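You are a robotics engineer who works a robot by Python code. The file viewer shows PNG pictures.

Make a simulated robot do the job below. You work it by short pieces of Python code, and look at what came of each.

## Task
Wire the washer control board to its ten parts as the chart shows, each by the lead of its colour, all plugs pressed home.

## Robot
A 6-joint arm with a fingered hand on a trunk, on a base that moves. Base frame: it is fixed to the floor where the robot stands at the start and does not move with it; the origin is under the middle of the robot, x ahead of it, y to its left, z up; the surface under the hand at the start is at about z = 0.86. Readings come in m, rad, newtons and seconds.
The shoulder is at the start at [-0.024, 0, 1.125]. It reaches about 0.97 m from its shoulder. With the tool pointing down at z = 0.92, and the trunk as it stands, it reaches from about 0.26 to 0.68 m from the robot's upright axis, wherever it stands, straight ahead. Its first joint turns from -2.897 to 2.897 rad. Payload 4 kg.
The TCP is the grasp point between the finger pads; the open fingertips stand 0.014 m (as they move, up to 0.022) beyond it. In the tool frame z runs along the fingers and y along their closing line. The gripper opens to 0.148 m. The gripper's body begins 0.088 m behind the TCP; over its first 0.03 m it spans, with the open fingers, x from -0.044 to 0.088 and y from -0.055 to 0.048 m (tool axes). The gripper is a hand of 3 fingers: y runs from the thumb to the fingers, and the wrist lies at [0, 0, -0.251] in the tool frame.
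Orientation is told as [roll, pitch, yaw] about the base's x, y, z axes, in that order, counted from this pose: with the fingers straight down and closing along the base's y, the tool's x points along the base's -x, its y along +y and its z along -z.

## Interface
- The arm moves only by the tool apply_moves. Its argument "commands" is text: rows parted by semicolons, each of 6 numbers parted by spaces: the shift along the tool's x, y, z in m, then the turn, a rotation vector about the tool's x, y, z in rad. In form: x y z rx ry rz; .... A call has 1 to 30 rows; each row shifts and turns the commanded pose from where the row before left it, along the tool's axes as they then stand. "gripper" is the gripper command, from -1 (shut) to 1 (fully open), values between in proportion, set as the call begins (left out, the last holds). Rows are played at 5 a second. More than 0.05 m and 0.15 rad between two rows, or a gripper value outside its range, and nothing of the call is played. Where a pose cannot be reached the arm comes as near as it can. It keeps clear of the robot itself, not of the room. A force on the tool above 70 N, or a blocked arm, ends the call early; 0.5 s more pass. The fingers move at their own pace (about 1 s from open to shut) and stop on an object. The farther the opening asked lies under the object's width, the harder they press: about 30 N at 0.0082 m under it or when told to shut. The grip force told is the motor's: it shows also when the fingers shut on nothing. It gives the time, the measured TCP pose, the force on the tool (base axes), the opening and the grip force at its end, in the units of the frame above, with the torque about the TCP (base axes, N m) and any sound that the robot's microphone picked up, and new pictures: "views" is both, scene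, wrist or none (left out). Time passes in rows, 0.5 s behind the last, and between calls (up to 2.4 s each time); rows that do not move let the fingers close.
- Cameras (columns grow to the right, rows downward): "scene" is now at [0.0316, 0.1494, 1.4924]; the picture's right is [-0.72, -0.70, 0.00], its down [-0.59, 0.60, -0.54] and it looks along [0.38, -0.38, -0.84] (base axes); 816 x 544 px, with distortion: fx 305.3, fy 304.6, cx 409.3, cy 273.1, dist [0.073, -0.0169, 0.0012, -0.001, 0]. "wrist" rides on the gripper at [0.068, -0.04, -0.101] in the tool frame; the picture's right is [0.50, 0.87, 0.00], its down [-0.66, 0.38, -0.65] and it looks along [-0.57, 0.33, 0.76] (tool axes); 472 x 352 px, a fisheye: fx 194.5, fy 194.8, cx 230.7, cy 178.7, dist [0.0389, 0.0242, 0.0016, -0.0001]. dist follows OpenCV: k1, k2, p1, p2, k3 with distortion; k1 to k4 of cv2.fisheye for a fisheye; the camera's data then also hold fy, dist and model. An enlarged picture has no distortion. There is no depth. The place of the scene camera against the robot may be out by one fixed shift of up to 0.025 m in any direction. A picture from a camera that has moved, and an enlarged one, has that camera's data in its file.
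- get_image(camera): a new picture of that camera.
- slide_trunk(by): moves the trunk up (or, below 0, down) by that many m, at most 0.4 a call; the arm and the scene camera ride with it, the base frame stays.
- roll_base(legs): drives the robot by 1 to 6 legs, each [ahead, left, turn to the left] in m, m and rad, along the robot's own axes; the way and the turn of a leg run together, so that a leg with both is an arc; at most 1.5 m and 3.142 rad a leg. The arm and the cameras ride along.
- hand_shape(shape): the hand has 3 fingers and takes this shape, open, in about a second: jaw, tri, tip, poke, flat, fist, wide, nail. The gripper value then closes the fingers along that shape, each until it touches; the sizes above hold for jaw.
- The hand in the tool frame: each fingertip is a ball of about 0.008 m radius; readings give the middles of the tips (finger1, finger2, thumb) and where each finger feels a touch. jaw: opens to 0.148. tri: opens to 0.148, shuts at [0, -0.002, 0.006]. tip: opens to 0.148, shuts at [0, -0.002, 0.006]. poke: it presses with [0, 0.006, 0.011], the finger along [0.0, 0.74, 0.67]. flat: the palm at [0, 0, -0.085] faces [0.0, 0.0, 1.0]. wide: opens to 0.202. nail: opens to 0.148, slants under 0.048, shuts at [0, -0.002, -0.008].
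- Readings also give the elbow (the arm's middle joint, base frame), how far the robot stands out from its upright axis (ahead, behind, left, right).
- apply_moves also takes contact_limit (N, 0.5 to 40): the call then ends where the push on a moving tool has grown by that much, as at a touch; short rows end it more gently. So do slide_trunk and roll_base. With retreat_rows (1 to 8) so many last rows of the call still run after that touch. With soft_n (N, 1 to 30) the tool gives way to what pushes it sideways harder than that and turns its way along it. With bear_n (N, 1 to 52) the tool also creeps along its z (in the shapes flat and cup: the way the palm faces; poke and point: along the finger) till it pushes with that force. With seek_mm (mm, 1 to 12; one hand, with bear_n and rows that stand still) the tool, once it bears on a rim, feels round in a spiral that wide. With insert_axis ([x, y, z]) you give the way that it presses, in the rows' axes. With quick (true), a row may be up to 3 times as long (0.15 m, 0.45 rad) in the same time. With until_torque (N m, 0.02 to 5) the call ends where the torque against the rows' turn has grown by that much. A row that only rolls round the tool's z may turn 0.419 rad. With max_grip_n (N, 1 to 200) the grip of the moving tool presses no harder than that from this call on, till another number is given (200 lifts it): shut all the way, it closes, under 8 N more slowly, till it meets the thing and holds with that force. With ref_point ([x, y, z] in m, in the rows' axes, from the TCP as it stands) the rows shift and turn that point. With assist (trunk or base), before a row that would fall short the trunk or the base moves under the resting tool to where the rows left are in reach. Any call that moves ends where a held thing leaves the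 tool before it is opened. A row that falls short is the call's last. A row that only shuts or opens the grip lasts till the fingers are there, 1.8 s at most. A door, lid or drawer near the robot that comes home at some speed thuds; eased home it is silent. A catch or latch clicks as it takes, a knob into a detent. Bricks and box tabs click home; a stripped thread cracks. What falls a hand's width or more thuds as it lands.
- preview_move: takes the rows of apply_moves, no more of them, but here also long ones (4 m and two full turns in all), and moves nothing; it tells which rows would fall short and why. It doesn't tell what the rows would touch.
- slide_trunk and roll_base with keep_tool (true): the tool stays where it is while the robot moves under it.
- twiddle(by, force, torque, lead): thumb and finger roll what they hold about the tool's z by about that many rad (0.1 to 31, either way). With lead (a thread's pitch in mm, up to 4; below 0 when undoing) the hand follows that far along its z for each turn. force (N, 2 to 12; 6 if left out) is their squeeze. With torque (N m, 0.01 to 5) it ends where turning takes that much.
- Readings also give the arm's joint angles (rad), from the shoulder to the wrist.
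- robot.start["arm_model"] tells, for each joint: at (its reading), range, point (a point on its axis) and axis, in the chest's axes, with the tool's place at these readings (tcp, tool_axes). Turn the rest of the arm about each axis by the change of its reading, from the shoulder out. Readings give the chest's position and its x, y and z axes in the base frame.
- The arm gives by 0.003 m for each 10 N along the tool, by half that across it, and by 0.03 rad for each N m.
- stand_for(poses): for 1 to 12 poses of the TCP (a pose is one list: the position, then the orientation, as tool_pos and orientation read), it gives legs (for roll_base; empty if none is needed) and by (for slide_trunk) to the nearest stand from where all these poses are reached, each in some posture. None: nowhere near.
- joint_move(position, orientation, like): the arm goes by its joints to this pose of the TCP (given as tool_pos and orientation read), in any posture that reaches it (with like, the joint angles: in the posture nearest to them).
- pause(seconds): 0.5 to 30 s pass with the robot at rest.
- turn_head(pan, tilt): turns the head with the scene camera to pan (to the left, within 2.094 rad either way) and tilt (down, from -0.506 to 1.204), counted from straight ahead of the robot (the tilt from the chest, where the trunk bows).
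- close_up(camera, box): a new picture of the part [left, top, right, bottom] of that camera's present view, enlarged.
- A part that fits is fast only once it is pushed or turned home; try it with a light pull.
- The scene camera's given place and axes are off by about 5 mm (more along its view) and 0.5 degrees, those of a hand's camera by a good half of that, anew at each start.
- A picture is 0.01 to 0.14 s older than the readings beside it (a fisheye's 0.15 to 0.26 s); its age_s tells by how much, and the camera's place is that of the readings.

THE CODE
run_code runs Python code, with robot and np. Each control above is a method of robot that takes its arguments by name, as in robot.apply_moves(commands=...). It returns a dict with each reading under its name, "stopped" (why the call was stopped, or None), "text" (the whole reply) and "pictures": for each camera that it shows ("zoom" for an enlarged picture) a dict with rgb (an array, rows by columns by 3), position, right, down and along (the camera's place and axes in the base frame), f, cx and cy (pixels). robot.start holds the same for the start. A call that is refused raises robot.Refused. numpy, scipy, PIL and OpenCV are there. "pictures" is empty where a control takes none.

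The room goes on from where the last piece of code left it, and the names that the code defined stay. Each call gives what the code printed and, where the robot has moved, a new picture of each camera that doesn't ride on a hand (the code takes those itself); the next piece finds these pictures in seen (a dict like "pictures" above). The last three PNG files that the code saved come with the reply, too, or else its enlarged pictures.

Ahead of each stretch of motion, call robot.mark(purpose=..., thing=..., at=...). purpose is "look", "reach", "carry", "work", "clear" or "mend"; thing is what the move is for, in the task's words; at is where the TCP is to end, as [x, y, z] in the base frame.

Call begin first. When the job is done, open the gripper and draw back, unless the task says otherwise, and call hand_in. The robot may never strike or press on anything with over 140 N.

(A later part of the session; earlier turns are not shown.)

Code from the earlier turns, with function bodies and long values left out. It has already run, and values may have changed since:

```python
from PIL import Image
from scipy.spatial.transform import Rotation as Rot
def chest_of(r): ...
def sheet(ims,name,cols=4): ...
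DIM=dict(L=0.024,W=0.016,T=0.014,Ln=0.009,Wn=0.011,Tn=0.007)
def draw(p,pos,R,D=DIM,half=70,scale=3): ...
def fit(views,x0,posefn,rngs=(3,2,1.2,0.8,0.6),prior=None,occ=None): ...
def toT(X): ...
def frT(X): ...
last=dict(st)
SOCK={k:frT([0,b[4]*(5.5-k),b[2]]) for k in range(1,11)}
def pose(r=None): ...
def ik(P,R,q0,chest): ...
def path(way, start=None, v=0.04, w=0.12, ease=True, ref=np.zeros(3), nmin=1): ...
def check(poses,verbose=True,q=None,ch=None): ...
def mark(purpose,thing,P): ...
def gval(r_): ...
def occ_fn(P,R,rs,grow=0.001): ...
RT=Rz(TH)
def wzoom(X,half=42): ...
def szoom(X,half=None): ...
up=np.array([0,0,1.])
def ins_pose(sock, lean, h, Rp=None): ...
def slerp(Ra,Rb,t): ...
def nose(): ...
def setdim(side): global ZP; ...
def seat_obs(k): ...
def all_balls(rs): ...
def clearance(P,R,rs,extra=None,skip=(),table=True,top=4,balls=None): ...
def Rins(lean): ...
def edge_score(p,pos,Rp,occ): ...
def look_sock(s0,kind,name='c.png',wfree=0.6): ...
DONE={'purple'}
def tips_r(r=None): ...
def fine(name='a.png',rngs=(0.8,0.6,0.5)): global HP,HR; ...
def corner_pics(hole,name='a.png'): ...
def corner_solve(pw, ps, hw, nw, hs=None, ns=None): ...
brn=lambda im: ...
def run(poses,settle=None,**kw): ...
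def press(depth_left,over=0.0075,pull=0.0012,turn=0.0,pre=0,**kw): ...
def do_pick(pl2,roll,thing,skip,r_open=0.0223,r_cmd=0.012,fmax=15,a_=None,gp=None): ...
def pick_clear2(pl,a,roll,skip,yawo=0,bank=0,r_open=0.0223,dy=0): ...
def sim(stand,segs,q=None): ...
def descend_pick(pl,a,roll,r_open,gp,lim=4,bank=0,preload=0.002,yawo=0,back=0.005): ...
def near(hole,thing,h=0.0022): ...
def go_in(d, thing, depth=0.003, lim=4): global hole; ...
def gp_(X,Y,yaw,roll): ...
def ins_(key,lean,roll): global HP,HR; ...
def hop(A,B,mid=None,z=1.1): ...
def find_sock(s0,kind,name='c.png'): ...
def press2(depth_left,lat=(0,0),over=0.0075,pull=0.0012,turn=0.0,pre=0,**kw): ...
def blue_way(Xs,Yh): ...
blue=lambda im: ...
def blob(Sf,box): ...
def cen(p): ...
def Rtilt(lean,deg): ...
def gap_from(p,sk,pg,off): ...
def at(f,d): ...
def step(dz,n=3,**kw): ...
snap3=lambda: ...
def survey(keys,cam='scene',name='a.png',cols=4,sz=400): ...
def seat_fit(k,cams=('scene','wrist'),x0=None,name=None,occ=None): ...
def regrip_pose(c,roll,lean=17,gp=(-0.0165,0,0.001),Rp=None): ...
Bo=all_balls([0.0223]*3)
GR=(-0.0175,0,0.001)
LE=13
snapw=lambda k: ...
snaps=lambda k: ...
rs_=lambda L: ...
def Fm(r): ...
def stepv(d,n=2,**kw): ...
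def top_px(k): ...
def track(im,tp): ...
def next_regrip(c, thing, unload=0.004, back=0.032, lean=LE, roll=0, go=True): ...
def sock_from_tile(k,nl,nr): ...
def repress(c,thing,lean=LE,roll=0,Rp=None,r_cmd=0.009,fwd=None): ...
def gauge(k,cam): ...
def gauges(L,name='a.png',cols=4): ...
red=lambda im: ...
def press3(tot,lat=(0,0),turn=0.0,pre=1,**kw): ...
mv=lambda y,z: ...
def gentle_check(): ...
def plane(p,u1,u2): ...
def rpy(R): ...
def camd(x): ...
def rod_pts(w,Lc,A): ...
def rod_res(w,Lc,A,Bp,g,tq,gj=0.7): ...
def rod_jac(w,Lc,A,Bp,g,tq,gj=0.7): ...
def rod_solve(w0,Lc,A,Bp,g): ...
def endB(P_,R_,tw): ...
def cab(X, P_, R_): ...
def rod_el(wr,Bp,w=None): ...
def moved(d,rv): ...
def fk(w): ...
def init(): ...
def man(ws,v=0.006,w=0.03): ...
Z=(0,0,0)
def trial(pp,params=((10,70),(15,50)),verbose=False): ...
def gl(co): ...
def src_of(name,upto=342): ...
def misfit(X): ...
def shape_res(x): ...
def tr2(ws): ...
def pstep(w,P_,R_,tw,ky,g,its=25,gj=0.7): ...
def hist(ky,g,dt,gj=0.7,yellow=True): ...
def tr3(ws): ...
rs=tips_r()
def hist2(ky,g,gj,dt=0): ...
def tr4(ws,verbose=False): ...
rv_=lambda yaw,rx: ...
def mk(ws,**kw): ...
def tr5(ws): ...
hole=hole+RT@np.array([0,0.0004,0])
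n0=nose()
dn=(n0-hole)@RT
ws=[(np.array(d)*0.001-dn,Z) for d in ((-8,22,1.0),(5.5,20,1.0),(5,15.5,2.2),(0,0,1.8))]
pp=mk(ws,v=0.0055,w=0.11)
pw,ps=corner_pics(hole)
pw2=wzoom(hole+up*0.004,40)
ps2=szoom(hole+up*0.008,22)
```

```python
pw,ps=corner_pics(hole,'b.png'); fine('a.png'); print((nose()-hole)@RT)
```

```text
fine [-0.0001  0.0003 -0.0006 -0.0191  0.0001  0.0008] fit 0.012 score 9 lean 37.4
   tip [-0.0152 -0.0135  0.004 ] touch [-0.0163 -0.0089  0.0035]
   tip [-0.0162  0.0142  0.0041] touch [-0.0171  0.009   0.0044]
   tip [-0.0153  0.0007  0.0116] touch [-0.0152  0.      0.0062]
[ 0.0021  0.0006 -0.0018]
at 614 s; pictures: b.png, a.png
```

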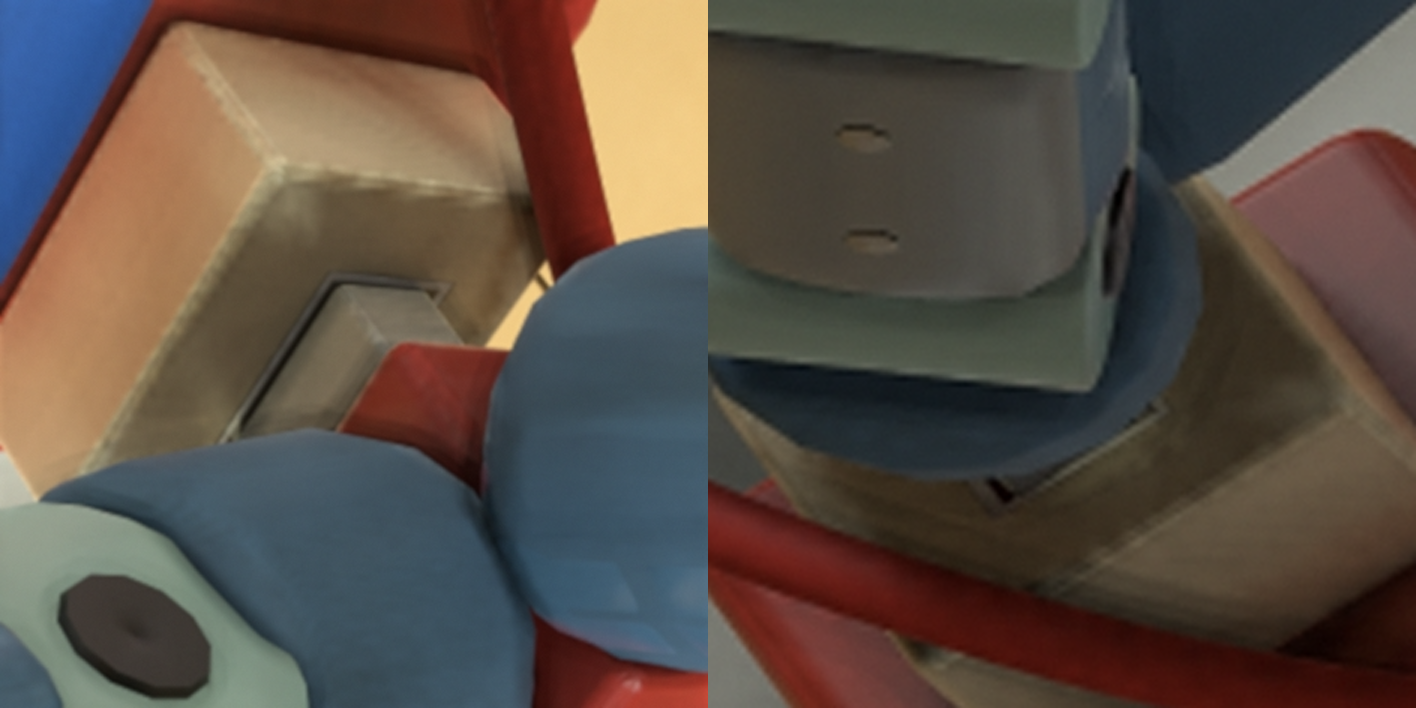

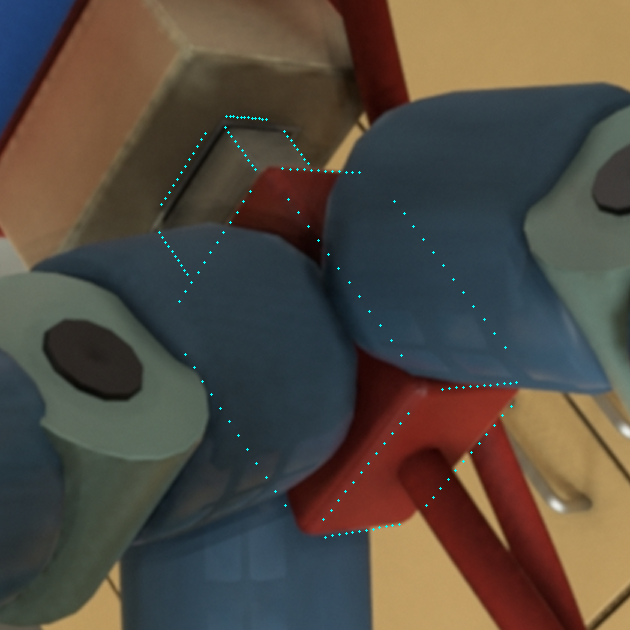

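```python
r=press3(0.0135,lat=(-0.0005,0.0005),gripper=gval(0.010),max_grip_n=16); pw,ps=corner_pics(hole,'b.png'); print((nose()-hole)@RT)
```

```text
t 616.2 stop None T [0.1539 0.4413 0.945 ] F [1.8, -0.4, 11.8] M [-0.02, 0.0, -0.01] gap 0.0133 gf 16.0
    {'mean force': [1.58, -1.03, 11.59], 'fingertips': [[0.0135, 0.0033, 0.0048], [-0.0142, 0.0019, 0.0049], [-0.0001, -0.0039, 0.0002]], 'touch': [[0.0093, 0.0034, 0.0054], [-0.008, 0.002, 0.0053], [-0.0001, 0.0007, 0.0047]], 'joint angles': [-0.101, 0.963, 0.0, 0.939, 0.723, 1.133, -1.829], "joints allow a turn about the tool's z of": [4.712, -1.047], 'heard': 'snap', 'stops so far': 1}
F [ 1.8 -0.6 11.6] sunk [ 0.0011 -0.001  -0.0086] snap
[ 0.0034 -0.0003 -0.0103]
at 616 s; pictures: scene, b.png
```

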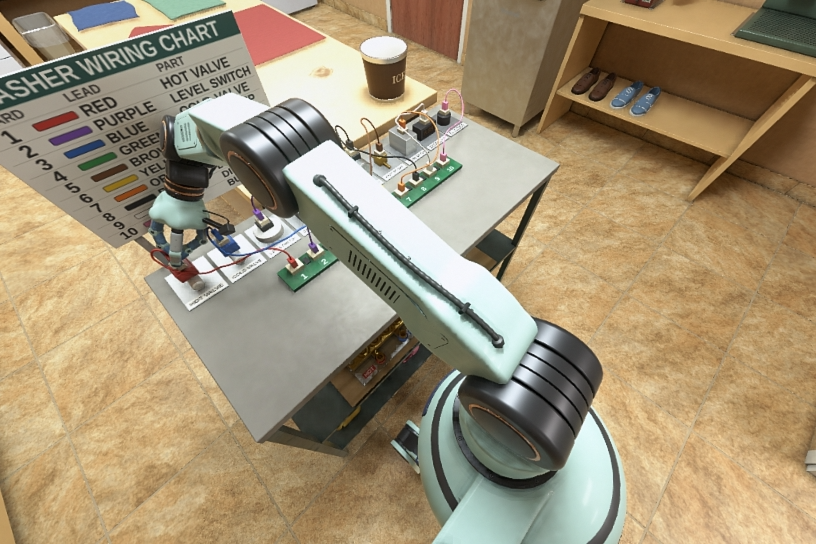

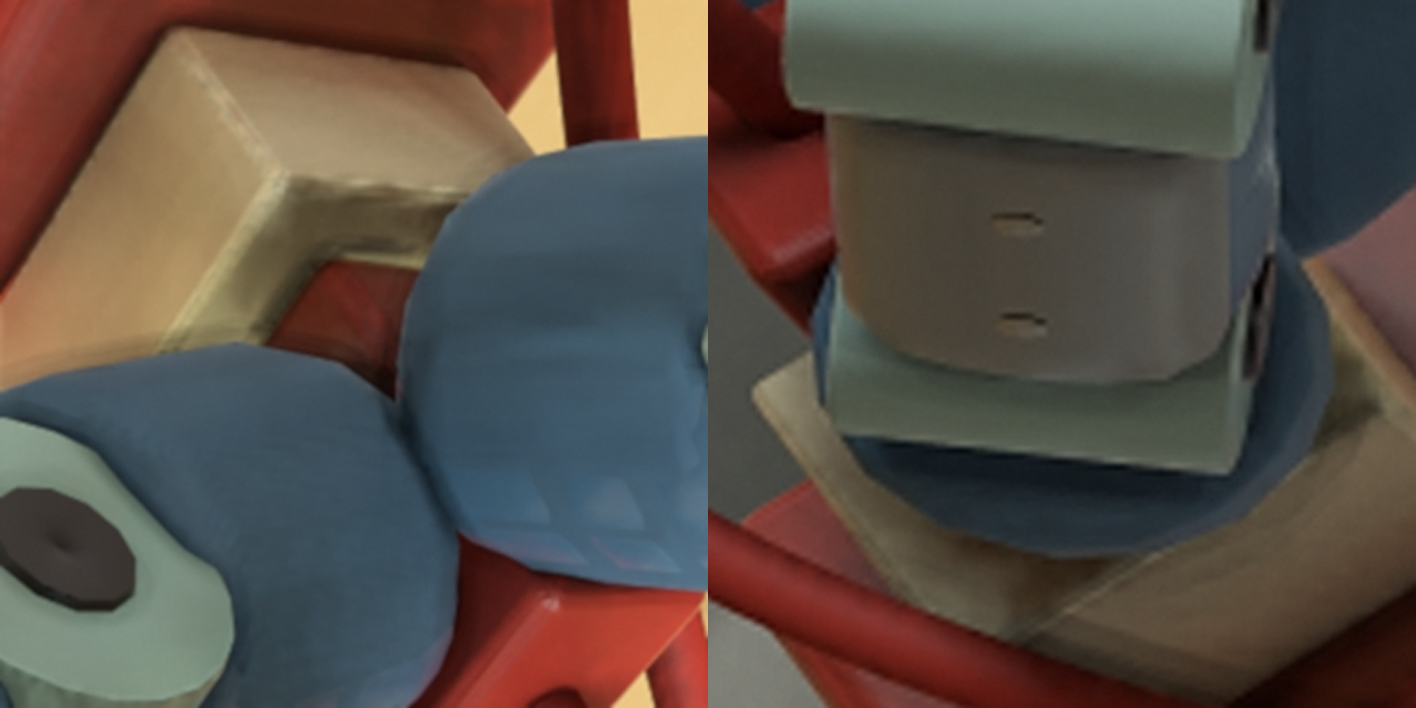

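```python
fz=gentle_check(); seat_obs('hot'); DONE.add('red'); print(fz)
pw,ps=corner_pics(hole,'b.png')
survey(['hot','cold','level','door',1,2,3,4],'wrist','a.png')
survey(['cold','level','door','drain','drum','heat','coin','display','buzzer',1,2,10],'scene','c.png')
```

```text
d [0.     0.     5.7724] F [ 1.9 -1.1  3.4] T [0.1531 0.4411 0.9464] gf 15.1 None None
d [0.  0.  1.4] F [ 2.1 -1.4  0.8] T [0.1515 0.4422 0.9467] gf 15.8 None None
d [ 0.     0.    -4.096] F [ 1.7 -3.2  8. ] T [0.1521 0.441  0.9462] gf 16.1 None None
0.76
at 619 s; pictures: scene, b.png, a.png, c.png
```

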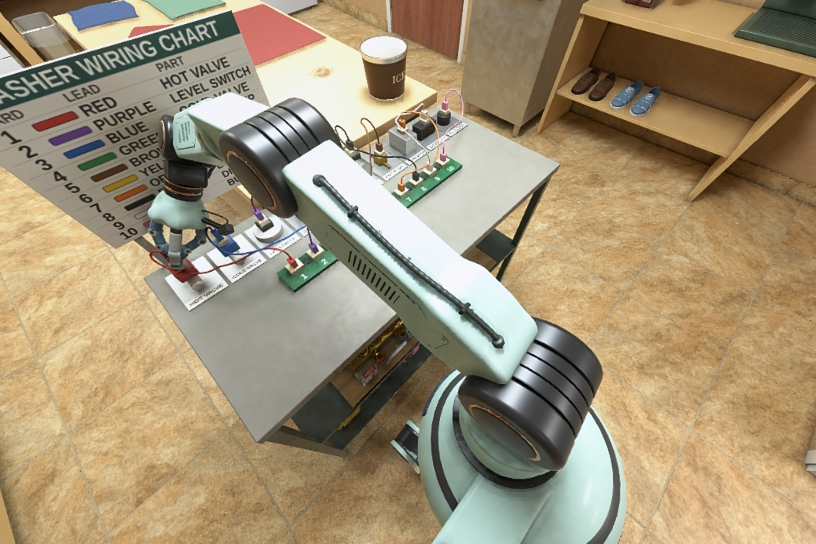

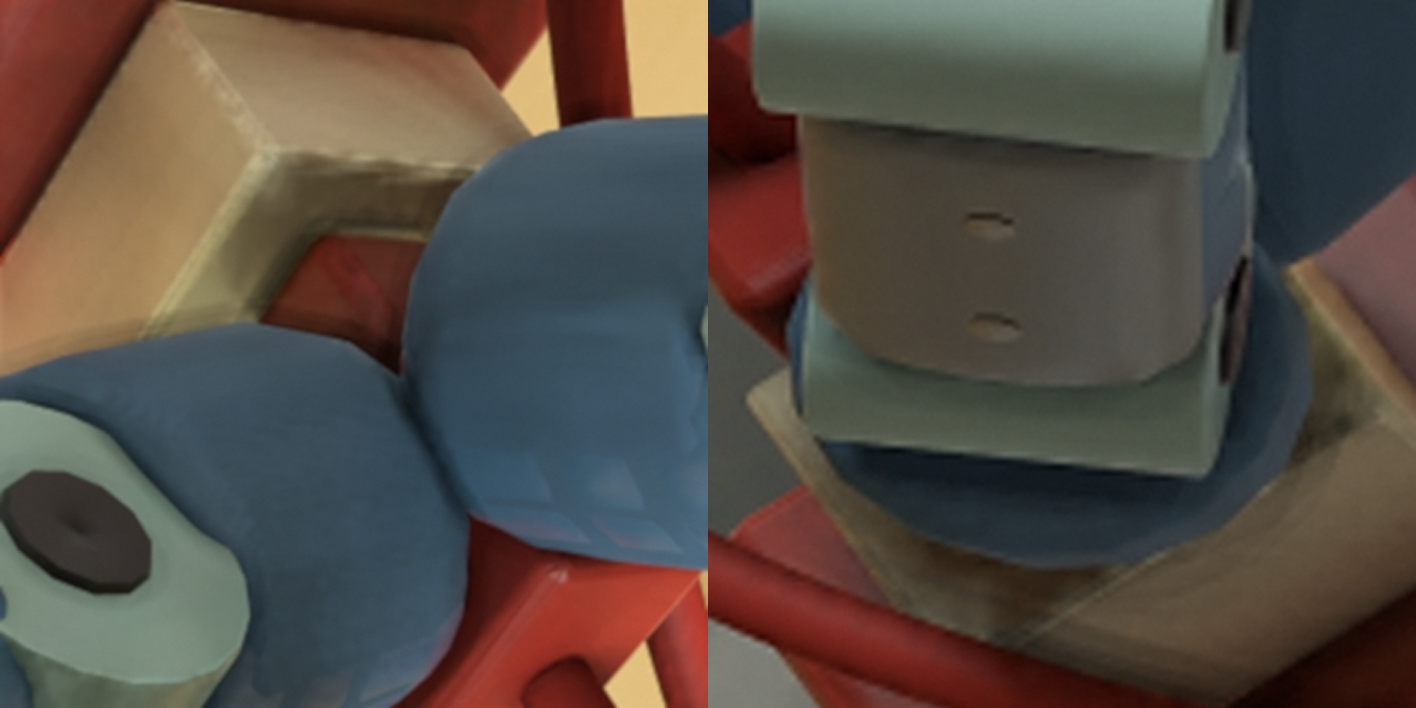

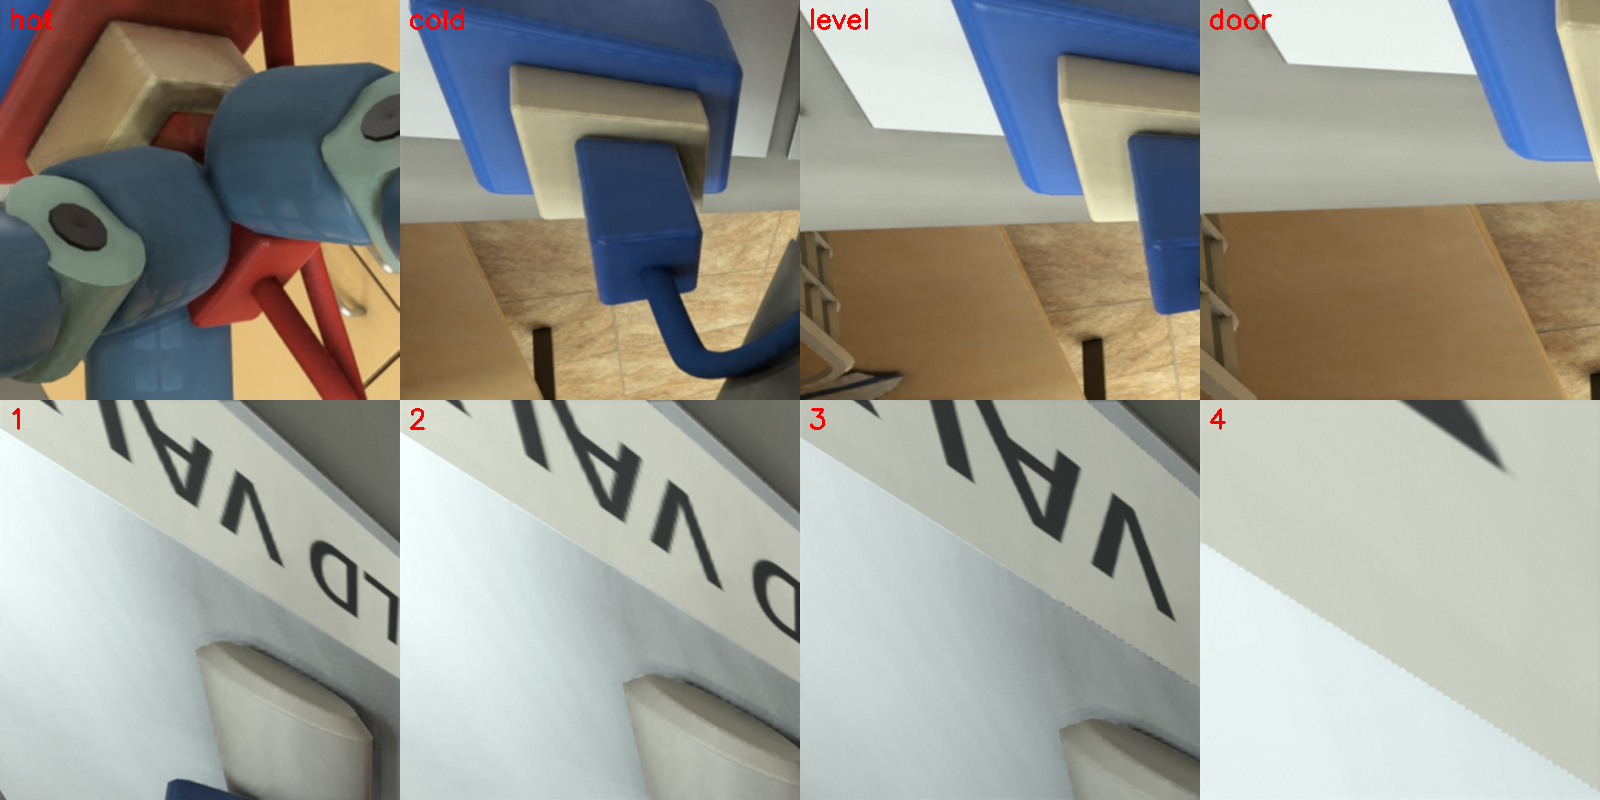

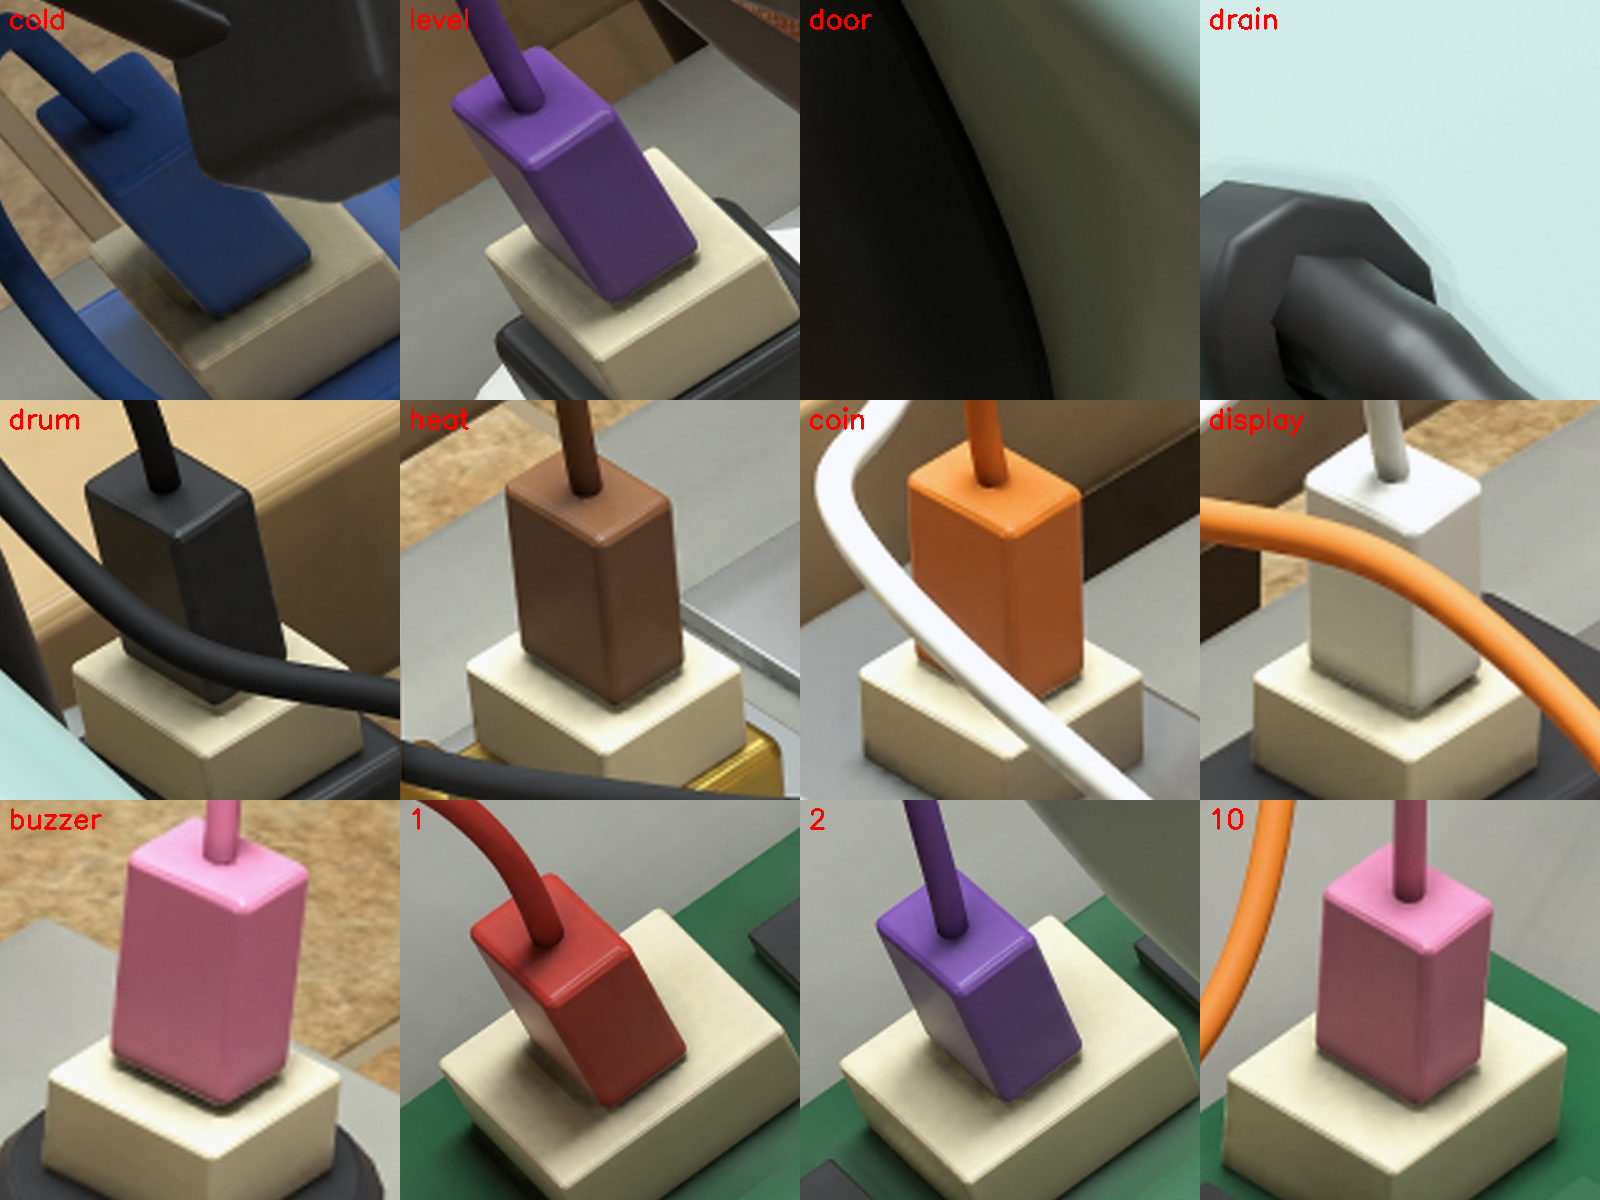

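```python
p=robot.close_up(camera='scene',box=[310,75,490,215])['pictures']['zoom']; Image.fromarray(p['rgb']).resize((p['rgb'].shape[1]*2,p['rgb'].shape[0]*2),Image.BICUBIC).save('c.png')
for f in ('snapw','snaps','gauges','sock_from_tile','look_sock','next_regrip'): print(src_of(f))
setdim(False); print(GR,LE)
for k in ('cold','level','door','drain','drum','heat','coin','display','buzzer'):
    o_=[]
    for ln in (18,26,34):
        Pg,Rg=regrip_pose(SOCK[k],0,ln,(-0.0175,0,0.002),Rp=Rins(-1)); q,e=ik(Pg,Rg,np.array(last['joint angles']),chest_of(last)); o_.append((ln,round(float(e),3),q[3].round(2),clearance(Pg,Rg,None,top=1,balls=Bo,skip=('plug_'+k,))[0]))
    print(k,o_)
```

```text
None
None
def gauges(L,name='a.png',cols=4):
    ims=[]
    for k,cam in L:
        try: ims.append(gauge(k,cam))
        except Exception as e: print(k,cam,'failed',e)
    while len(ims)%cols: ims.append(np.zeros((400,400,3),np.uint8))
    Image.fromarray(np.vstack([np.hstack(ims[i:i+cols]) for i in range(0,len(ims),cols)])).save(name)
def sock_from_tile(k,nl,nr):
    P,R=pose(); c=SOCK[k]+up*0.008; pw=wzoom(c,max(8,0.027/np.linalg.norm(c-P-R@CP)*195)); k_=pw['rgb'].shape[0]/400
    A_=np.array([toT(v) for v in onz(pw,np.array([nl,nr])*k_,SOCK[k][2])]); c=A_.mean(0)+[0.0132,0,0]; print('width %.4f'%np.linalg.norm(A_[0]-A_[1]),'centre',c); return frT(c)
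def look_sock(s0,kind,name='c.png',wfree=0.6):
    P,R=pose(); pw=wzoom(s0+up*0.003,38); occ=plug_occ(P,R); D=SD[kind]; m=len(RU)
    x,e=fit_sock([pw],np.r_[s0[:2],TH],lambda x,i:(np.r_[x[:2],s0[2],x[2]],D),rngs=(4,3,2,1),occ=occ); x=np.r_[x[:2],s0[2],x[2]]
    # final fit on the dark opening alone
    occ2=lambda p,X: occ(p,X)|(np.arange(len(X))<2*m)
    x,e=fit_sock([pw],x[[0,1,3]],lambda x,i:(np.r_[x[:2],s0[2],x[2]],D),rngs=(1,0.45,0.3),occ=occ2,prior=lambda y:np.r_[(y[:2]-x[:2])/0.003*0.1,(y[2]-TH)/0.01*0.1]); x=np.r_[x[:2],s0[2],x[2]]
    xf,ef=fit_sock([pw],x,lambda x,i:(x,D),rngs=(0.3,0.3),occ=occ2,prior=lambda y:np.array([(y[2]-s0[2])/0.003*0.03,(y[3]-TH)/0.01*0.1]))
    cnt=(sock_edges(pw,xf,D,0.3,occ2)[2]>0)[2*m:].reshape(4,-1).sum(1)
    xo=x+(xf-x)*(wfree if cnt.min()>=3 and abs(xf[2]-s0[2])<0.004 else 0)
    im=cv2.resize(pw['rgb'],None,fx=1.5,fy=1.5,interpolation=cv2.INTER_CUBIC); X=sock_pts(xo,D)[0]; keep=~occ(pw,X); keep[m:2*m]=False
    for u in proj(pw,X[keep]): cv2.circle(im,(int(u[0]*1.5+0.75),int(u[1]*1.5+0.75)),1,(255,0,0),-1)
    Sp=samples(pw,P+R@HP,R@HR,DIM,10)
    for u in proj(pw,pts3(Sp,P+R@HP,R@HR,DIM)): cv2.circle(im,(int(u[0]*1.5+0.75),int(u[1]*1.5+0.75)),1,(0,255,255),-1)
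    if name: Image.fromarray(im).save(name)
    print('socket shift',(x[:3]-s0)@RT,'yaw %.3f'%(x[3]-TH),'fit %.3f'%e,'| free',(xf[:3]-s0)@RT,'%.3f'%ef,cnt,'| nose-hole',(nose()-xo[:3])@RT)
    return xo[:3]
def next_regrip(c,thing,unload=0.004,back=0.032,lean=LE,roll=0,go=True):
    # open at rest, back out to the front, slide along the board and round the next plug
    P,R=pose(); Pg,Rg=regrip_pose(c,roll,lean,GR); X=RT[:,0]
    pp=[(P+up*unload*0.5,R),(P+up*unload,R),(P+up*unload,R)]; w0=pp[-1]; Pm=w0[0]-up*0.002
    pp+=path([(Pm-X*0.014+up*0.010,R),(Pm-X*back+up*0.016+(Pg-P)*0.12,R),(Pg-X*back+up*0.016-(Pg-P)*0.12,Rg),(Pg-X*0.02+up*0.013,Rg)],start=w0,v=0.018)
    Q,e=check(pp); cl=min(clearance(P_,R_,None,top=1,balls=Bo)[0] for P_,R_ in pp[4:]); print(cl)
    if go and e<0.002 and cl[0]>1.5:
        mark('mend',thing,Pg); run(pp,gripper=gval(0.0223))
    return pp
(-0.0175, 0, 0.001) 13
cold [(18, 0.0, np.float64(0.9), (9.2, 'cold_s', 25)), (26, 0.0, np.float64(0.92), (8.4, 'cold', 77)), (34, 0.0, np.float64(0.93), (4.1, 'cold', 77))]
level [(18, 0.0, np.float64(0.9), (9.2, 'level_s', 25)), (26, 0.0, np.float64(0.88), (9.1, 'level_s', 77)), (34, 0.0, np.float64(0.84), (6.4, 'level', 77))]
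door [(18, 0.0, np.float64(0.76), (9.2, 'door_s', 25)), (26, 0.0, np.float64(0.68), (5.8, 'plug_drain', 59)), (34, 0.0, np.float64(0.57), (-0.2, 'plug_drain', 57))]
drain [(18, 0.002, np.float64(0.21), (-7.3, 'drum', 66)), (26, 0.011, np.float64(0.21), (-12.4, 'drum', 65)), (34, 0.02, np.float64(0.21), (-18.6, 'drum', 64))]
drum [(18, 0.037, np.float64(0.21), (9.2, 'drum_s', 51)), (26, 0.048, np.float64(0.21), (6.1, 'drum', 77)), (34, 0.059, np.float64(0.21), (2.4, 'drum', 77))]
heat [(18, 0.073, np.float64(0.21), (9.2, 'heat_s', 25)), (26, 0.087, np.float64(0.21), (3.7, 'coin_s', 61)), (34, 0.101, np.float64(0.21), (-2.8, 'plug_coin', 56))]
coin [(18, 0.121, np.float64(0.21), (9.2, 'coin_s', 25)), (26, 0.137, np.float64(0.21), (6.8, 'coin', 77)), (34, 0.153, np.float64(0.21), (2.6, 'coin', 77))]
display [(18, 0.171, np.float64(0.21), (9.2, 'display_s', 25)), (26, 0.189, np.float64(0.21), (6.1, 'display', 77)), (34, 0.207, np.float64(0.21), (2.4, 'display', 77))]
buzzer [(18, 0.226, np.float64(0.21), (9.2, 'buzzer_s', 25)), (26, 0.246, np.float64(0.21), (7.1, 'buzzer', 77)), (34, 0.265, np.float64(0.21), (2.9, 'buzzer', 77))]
at 619 s; pictures: c.png
```

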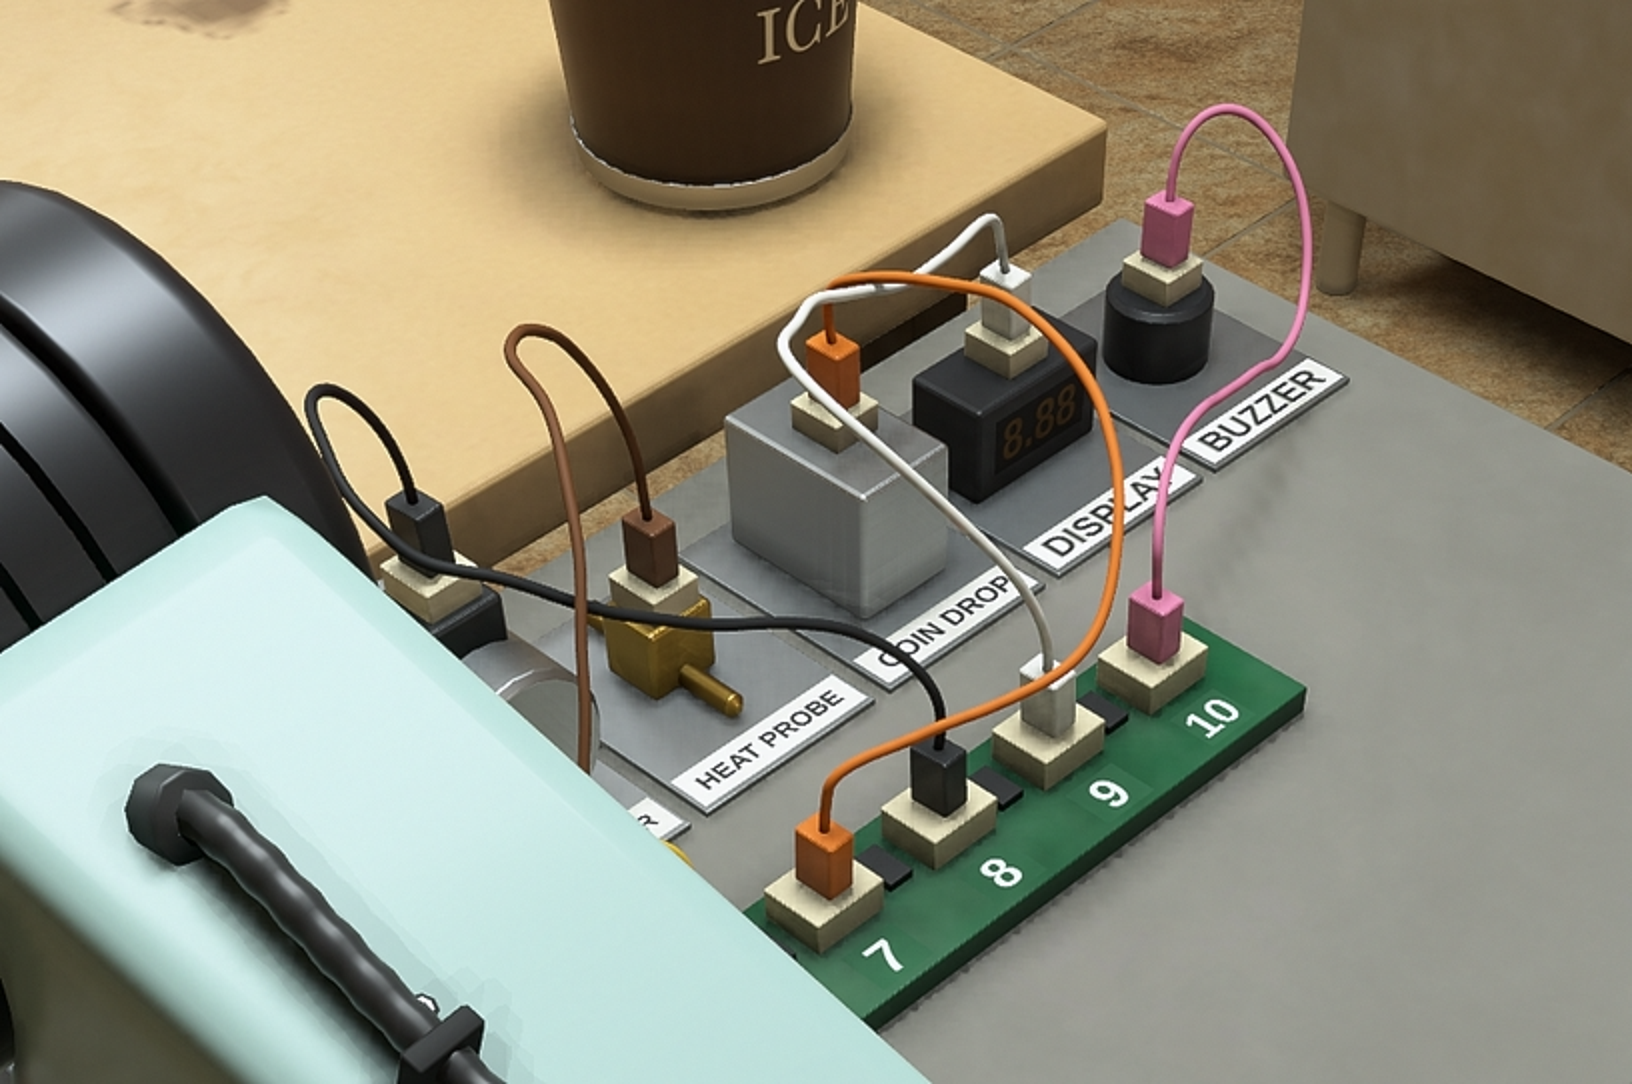

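```python
setdim(False); GW=(-0.0175,0,0.002); RO=0.025; Bw=all_balls([RO]*3)
BEF={}
def keep(keys):
    for k in keys: BEF.setdefault(k,[]).append(szoom(SOCK[k]+up*0.008,10))
keep(['cold','level','drum','heat','coin','display','buzzer',1,2,9,10])
def hop_way(k,side=-1,lean=20,ztop=None,unload=0.004,roll=0,c=None,v=0.028,mid=None):
    P,R=pose(); c=SOCK[k] if c is None else c; Pg,Rg=regrip_pose(c,roll,lean,GW,Rp=Rins(side)); Yv=RT[:,1]*side
    pp=[(P+up*unload*0.5,R),(P+up*unload,R),(P+up*unload,R)]; w0=pp[-1]; Ph=Pg+Yv*0.014+up*0.016
    zt=ztop or max(P[2],Pg[2])+0.075; A1=w0[0]-R[:,2]*0.03; A2=np.r_[(A1[:2]*0.75+Ph[:2]*0.25),zt]; A3=np.r_[Ph[:2]+Yv[:2]*0.012,zt-0.012]
    way=[(A1,R),(A2,slerp(R,Rg,0.3))]+(mid or [])+[(A3,slerp(R,Rg,0.95)),(Ph+Yv*0.008+up*0.022,Rg),(Ph,Rg)]
    pp+=path(way,start=w0,v=v); Q,e=check(pp); cl=min(clearance(P_,R_,None,top=1,balls=Bw)[0] for P_,R_ in pp[5:]); print('path',cl,'grip',clearance(Pg,Rg,None,top=2,balls=Bw,skip=('plug_%s'%k,)))
    return pp,Pg,(e<0.002 and cl[0]>3)
def see_plug(k,side=-1,name='a.png',c0=None):
    P,R=pose(); occ=occ_fn(P,R,tips_r(),0.002); c0=SOCK[k]+up*0.001 if c0 is None else c0; pw=wzoom(c0+up*0.010,40); Rp=Rins(side); best=None; D_=dict(DIM,Ln=0.0005)
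    for dx in (0,0.003,-0.003):
        for dy in (0,0.003,-0.003,0.006,-0.006):
            x,e=fit([pw],(c0+RT@np.array([dx,dy,0]))[:2],lambda x,i:(np.r_[x,c0[2]],Rp,D_),rngs=(3,2,1.2,0.8),occ=occ); s_=edge_score(pw,np.r_[x,c0[2]],Rp,occ)
            if best is None or s_>best[0]: best=(s_,np.r_[x,c0[2]])
    c=best[1]; print('score %.0f'%best[0],'shift',(c-c0)@RT); sheet([draw(pw,c,Rp,half=230,scale=1.4)],name); return c-up*0.001
pp,Pg,ok=hop_way('cold',unload=0.0035); print(ok,[toT(P_).round(3).tolist() for P_,R_ in pp[::2]])
```

```text
n 13 ikerr 0.0000 max dq [0.03 0.04 0.   0.03 0.07 0.05 0.06] end q [-0.03  0.9   0.    0.9   0.37  1.22 -1.67] min|q6| 1.13
path (8.2, 'plug_cold', 25) grip [(10.6, 'cold_s', 25), (12.3, 'cold', 77)]
True [[0.152, 0.441, 0.948], [0.152, 0.441, 0.95], [0.152, 0.423, 0.973], [0.152, 0.399, 1.022], [0.153, 0.338, 1.018], [0.153, 0.316, 0.992], [0.153, 0.325, 0.963]]
at 619 s; pictures: 1752_zoom.png, 1754_zoom.png, 1756_zoom.png
```

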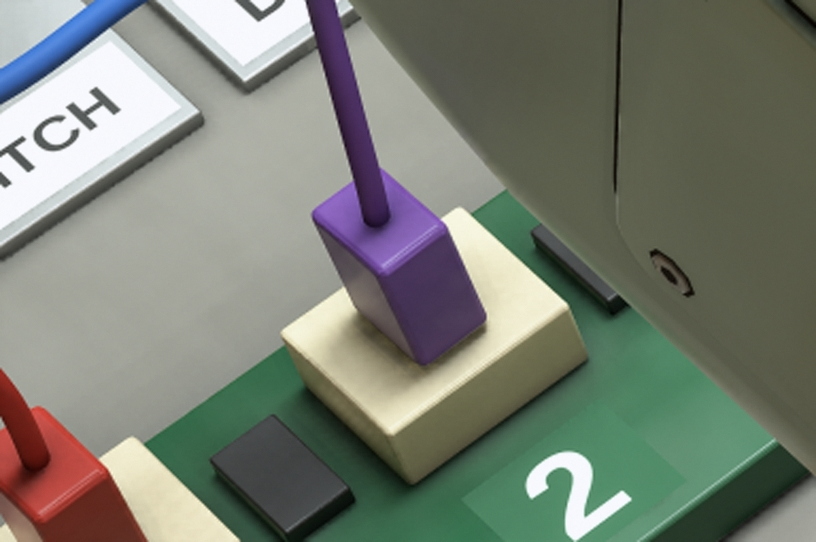

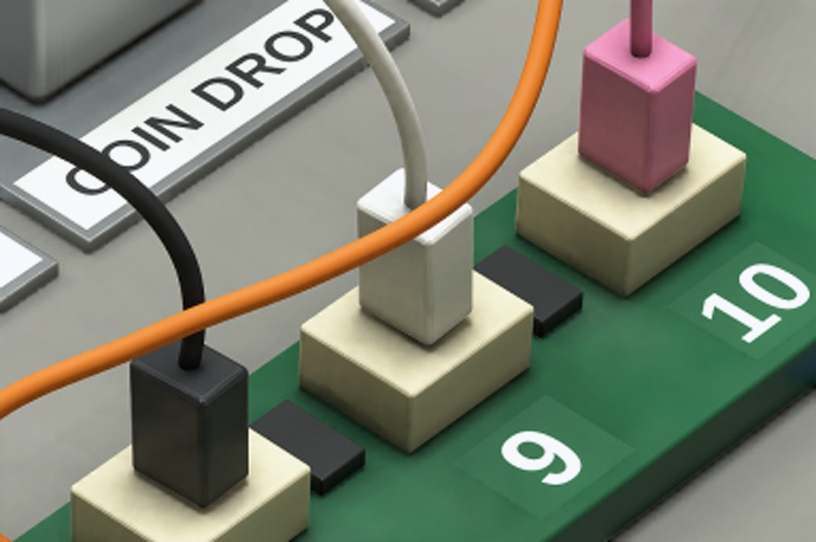

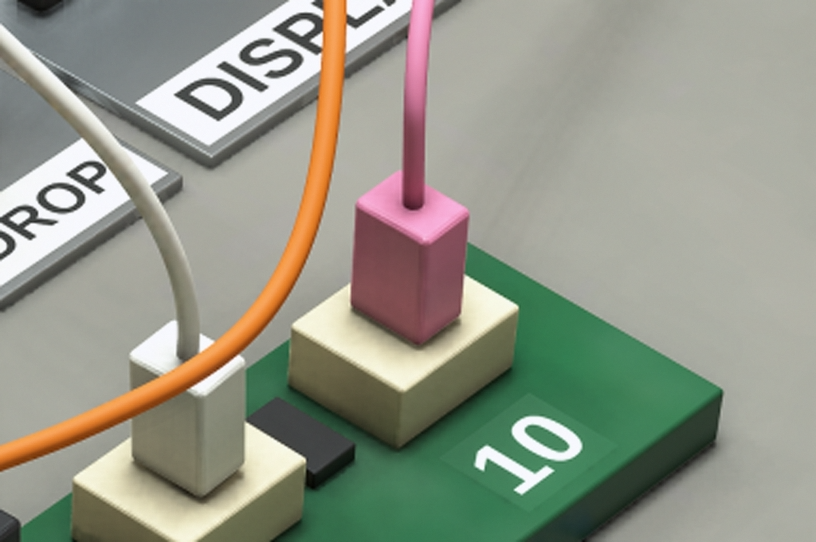

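```python
P,R=pose(); Pg,Rg=regrip_pose(SOCK['cold'],0,20,GW,Rp=Rins(-1))
ul=up*0.0035-RT[:,1]*0.0005; pp=[(P+ul*0.5,R),(P+ul,R),(P+ul,R)]; w0=pp[-1]
pp+=path([(w0[0]-R[:,2]*0.03,R),(frT([0.15,0.395,1.02]),slerp(R,Rg,0.3)),(frT([0.15,0.335,1.035]),slerp(R,Rg,0.8))],start=w0,v=0.028); Q,e=check(pp)
print(min(clearance(P_,R_,None,top=1,balls=Bw)[0] for P_,R_ in pp[5:]))
mark('clear','red plug at the hot valve',pp[-1][0]); r=run(pp,gripper=gval(RO)); print(r.get('heard'))
SOCK['hot']=hole.copy()
keep(['hot','cold','level',1,2,3])
survey(['hot','cold','level',1,2,3],'scene','c.png',cols=3,sz=520)
survey(['hot','cold'],'wrist','a.png',cols=2,sz=600)
```

```text
n 11 ikerr 0.0000 max dq [0.02 0.03 0.   0.02 0.07 0.04 0.05] end q [-0.02  0.83  0.    0.85  0.42  1.34 -1.65] min|q6| 1.13
(16.3, 'chart', 35)
t 621.7 stop None T [0.1499 0.3364 1.03  ] F [-0.4, 0.0, -0.5] M [0.02, -0.02, 0.03] gap 0.0357 gf 0.2
    {'mean force': [0.25, 0.07, -0.06], 'fingertips': [[0.0217, 0.0133, 0.006], [-0.0218, 0.0117, 0.0056], [0.0, -0.0254, 0.0057]], 'joint angles': [-0.024, 0.836, 0.0, 0.845, 0.424, 1.34, -1.66], "joints allow a turn about the tool's z of": [4.538, -1.222], 'stops so far': 1}
None
at 622 s; pictures: scene, c.png, a.png
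```

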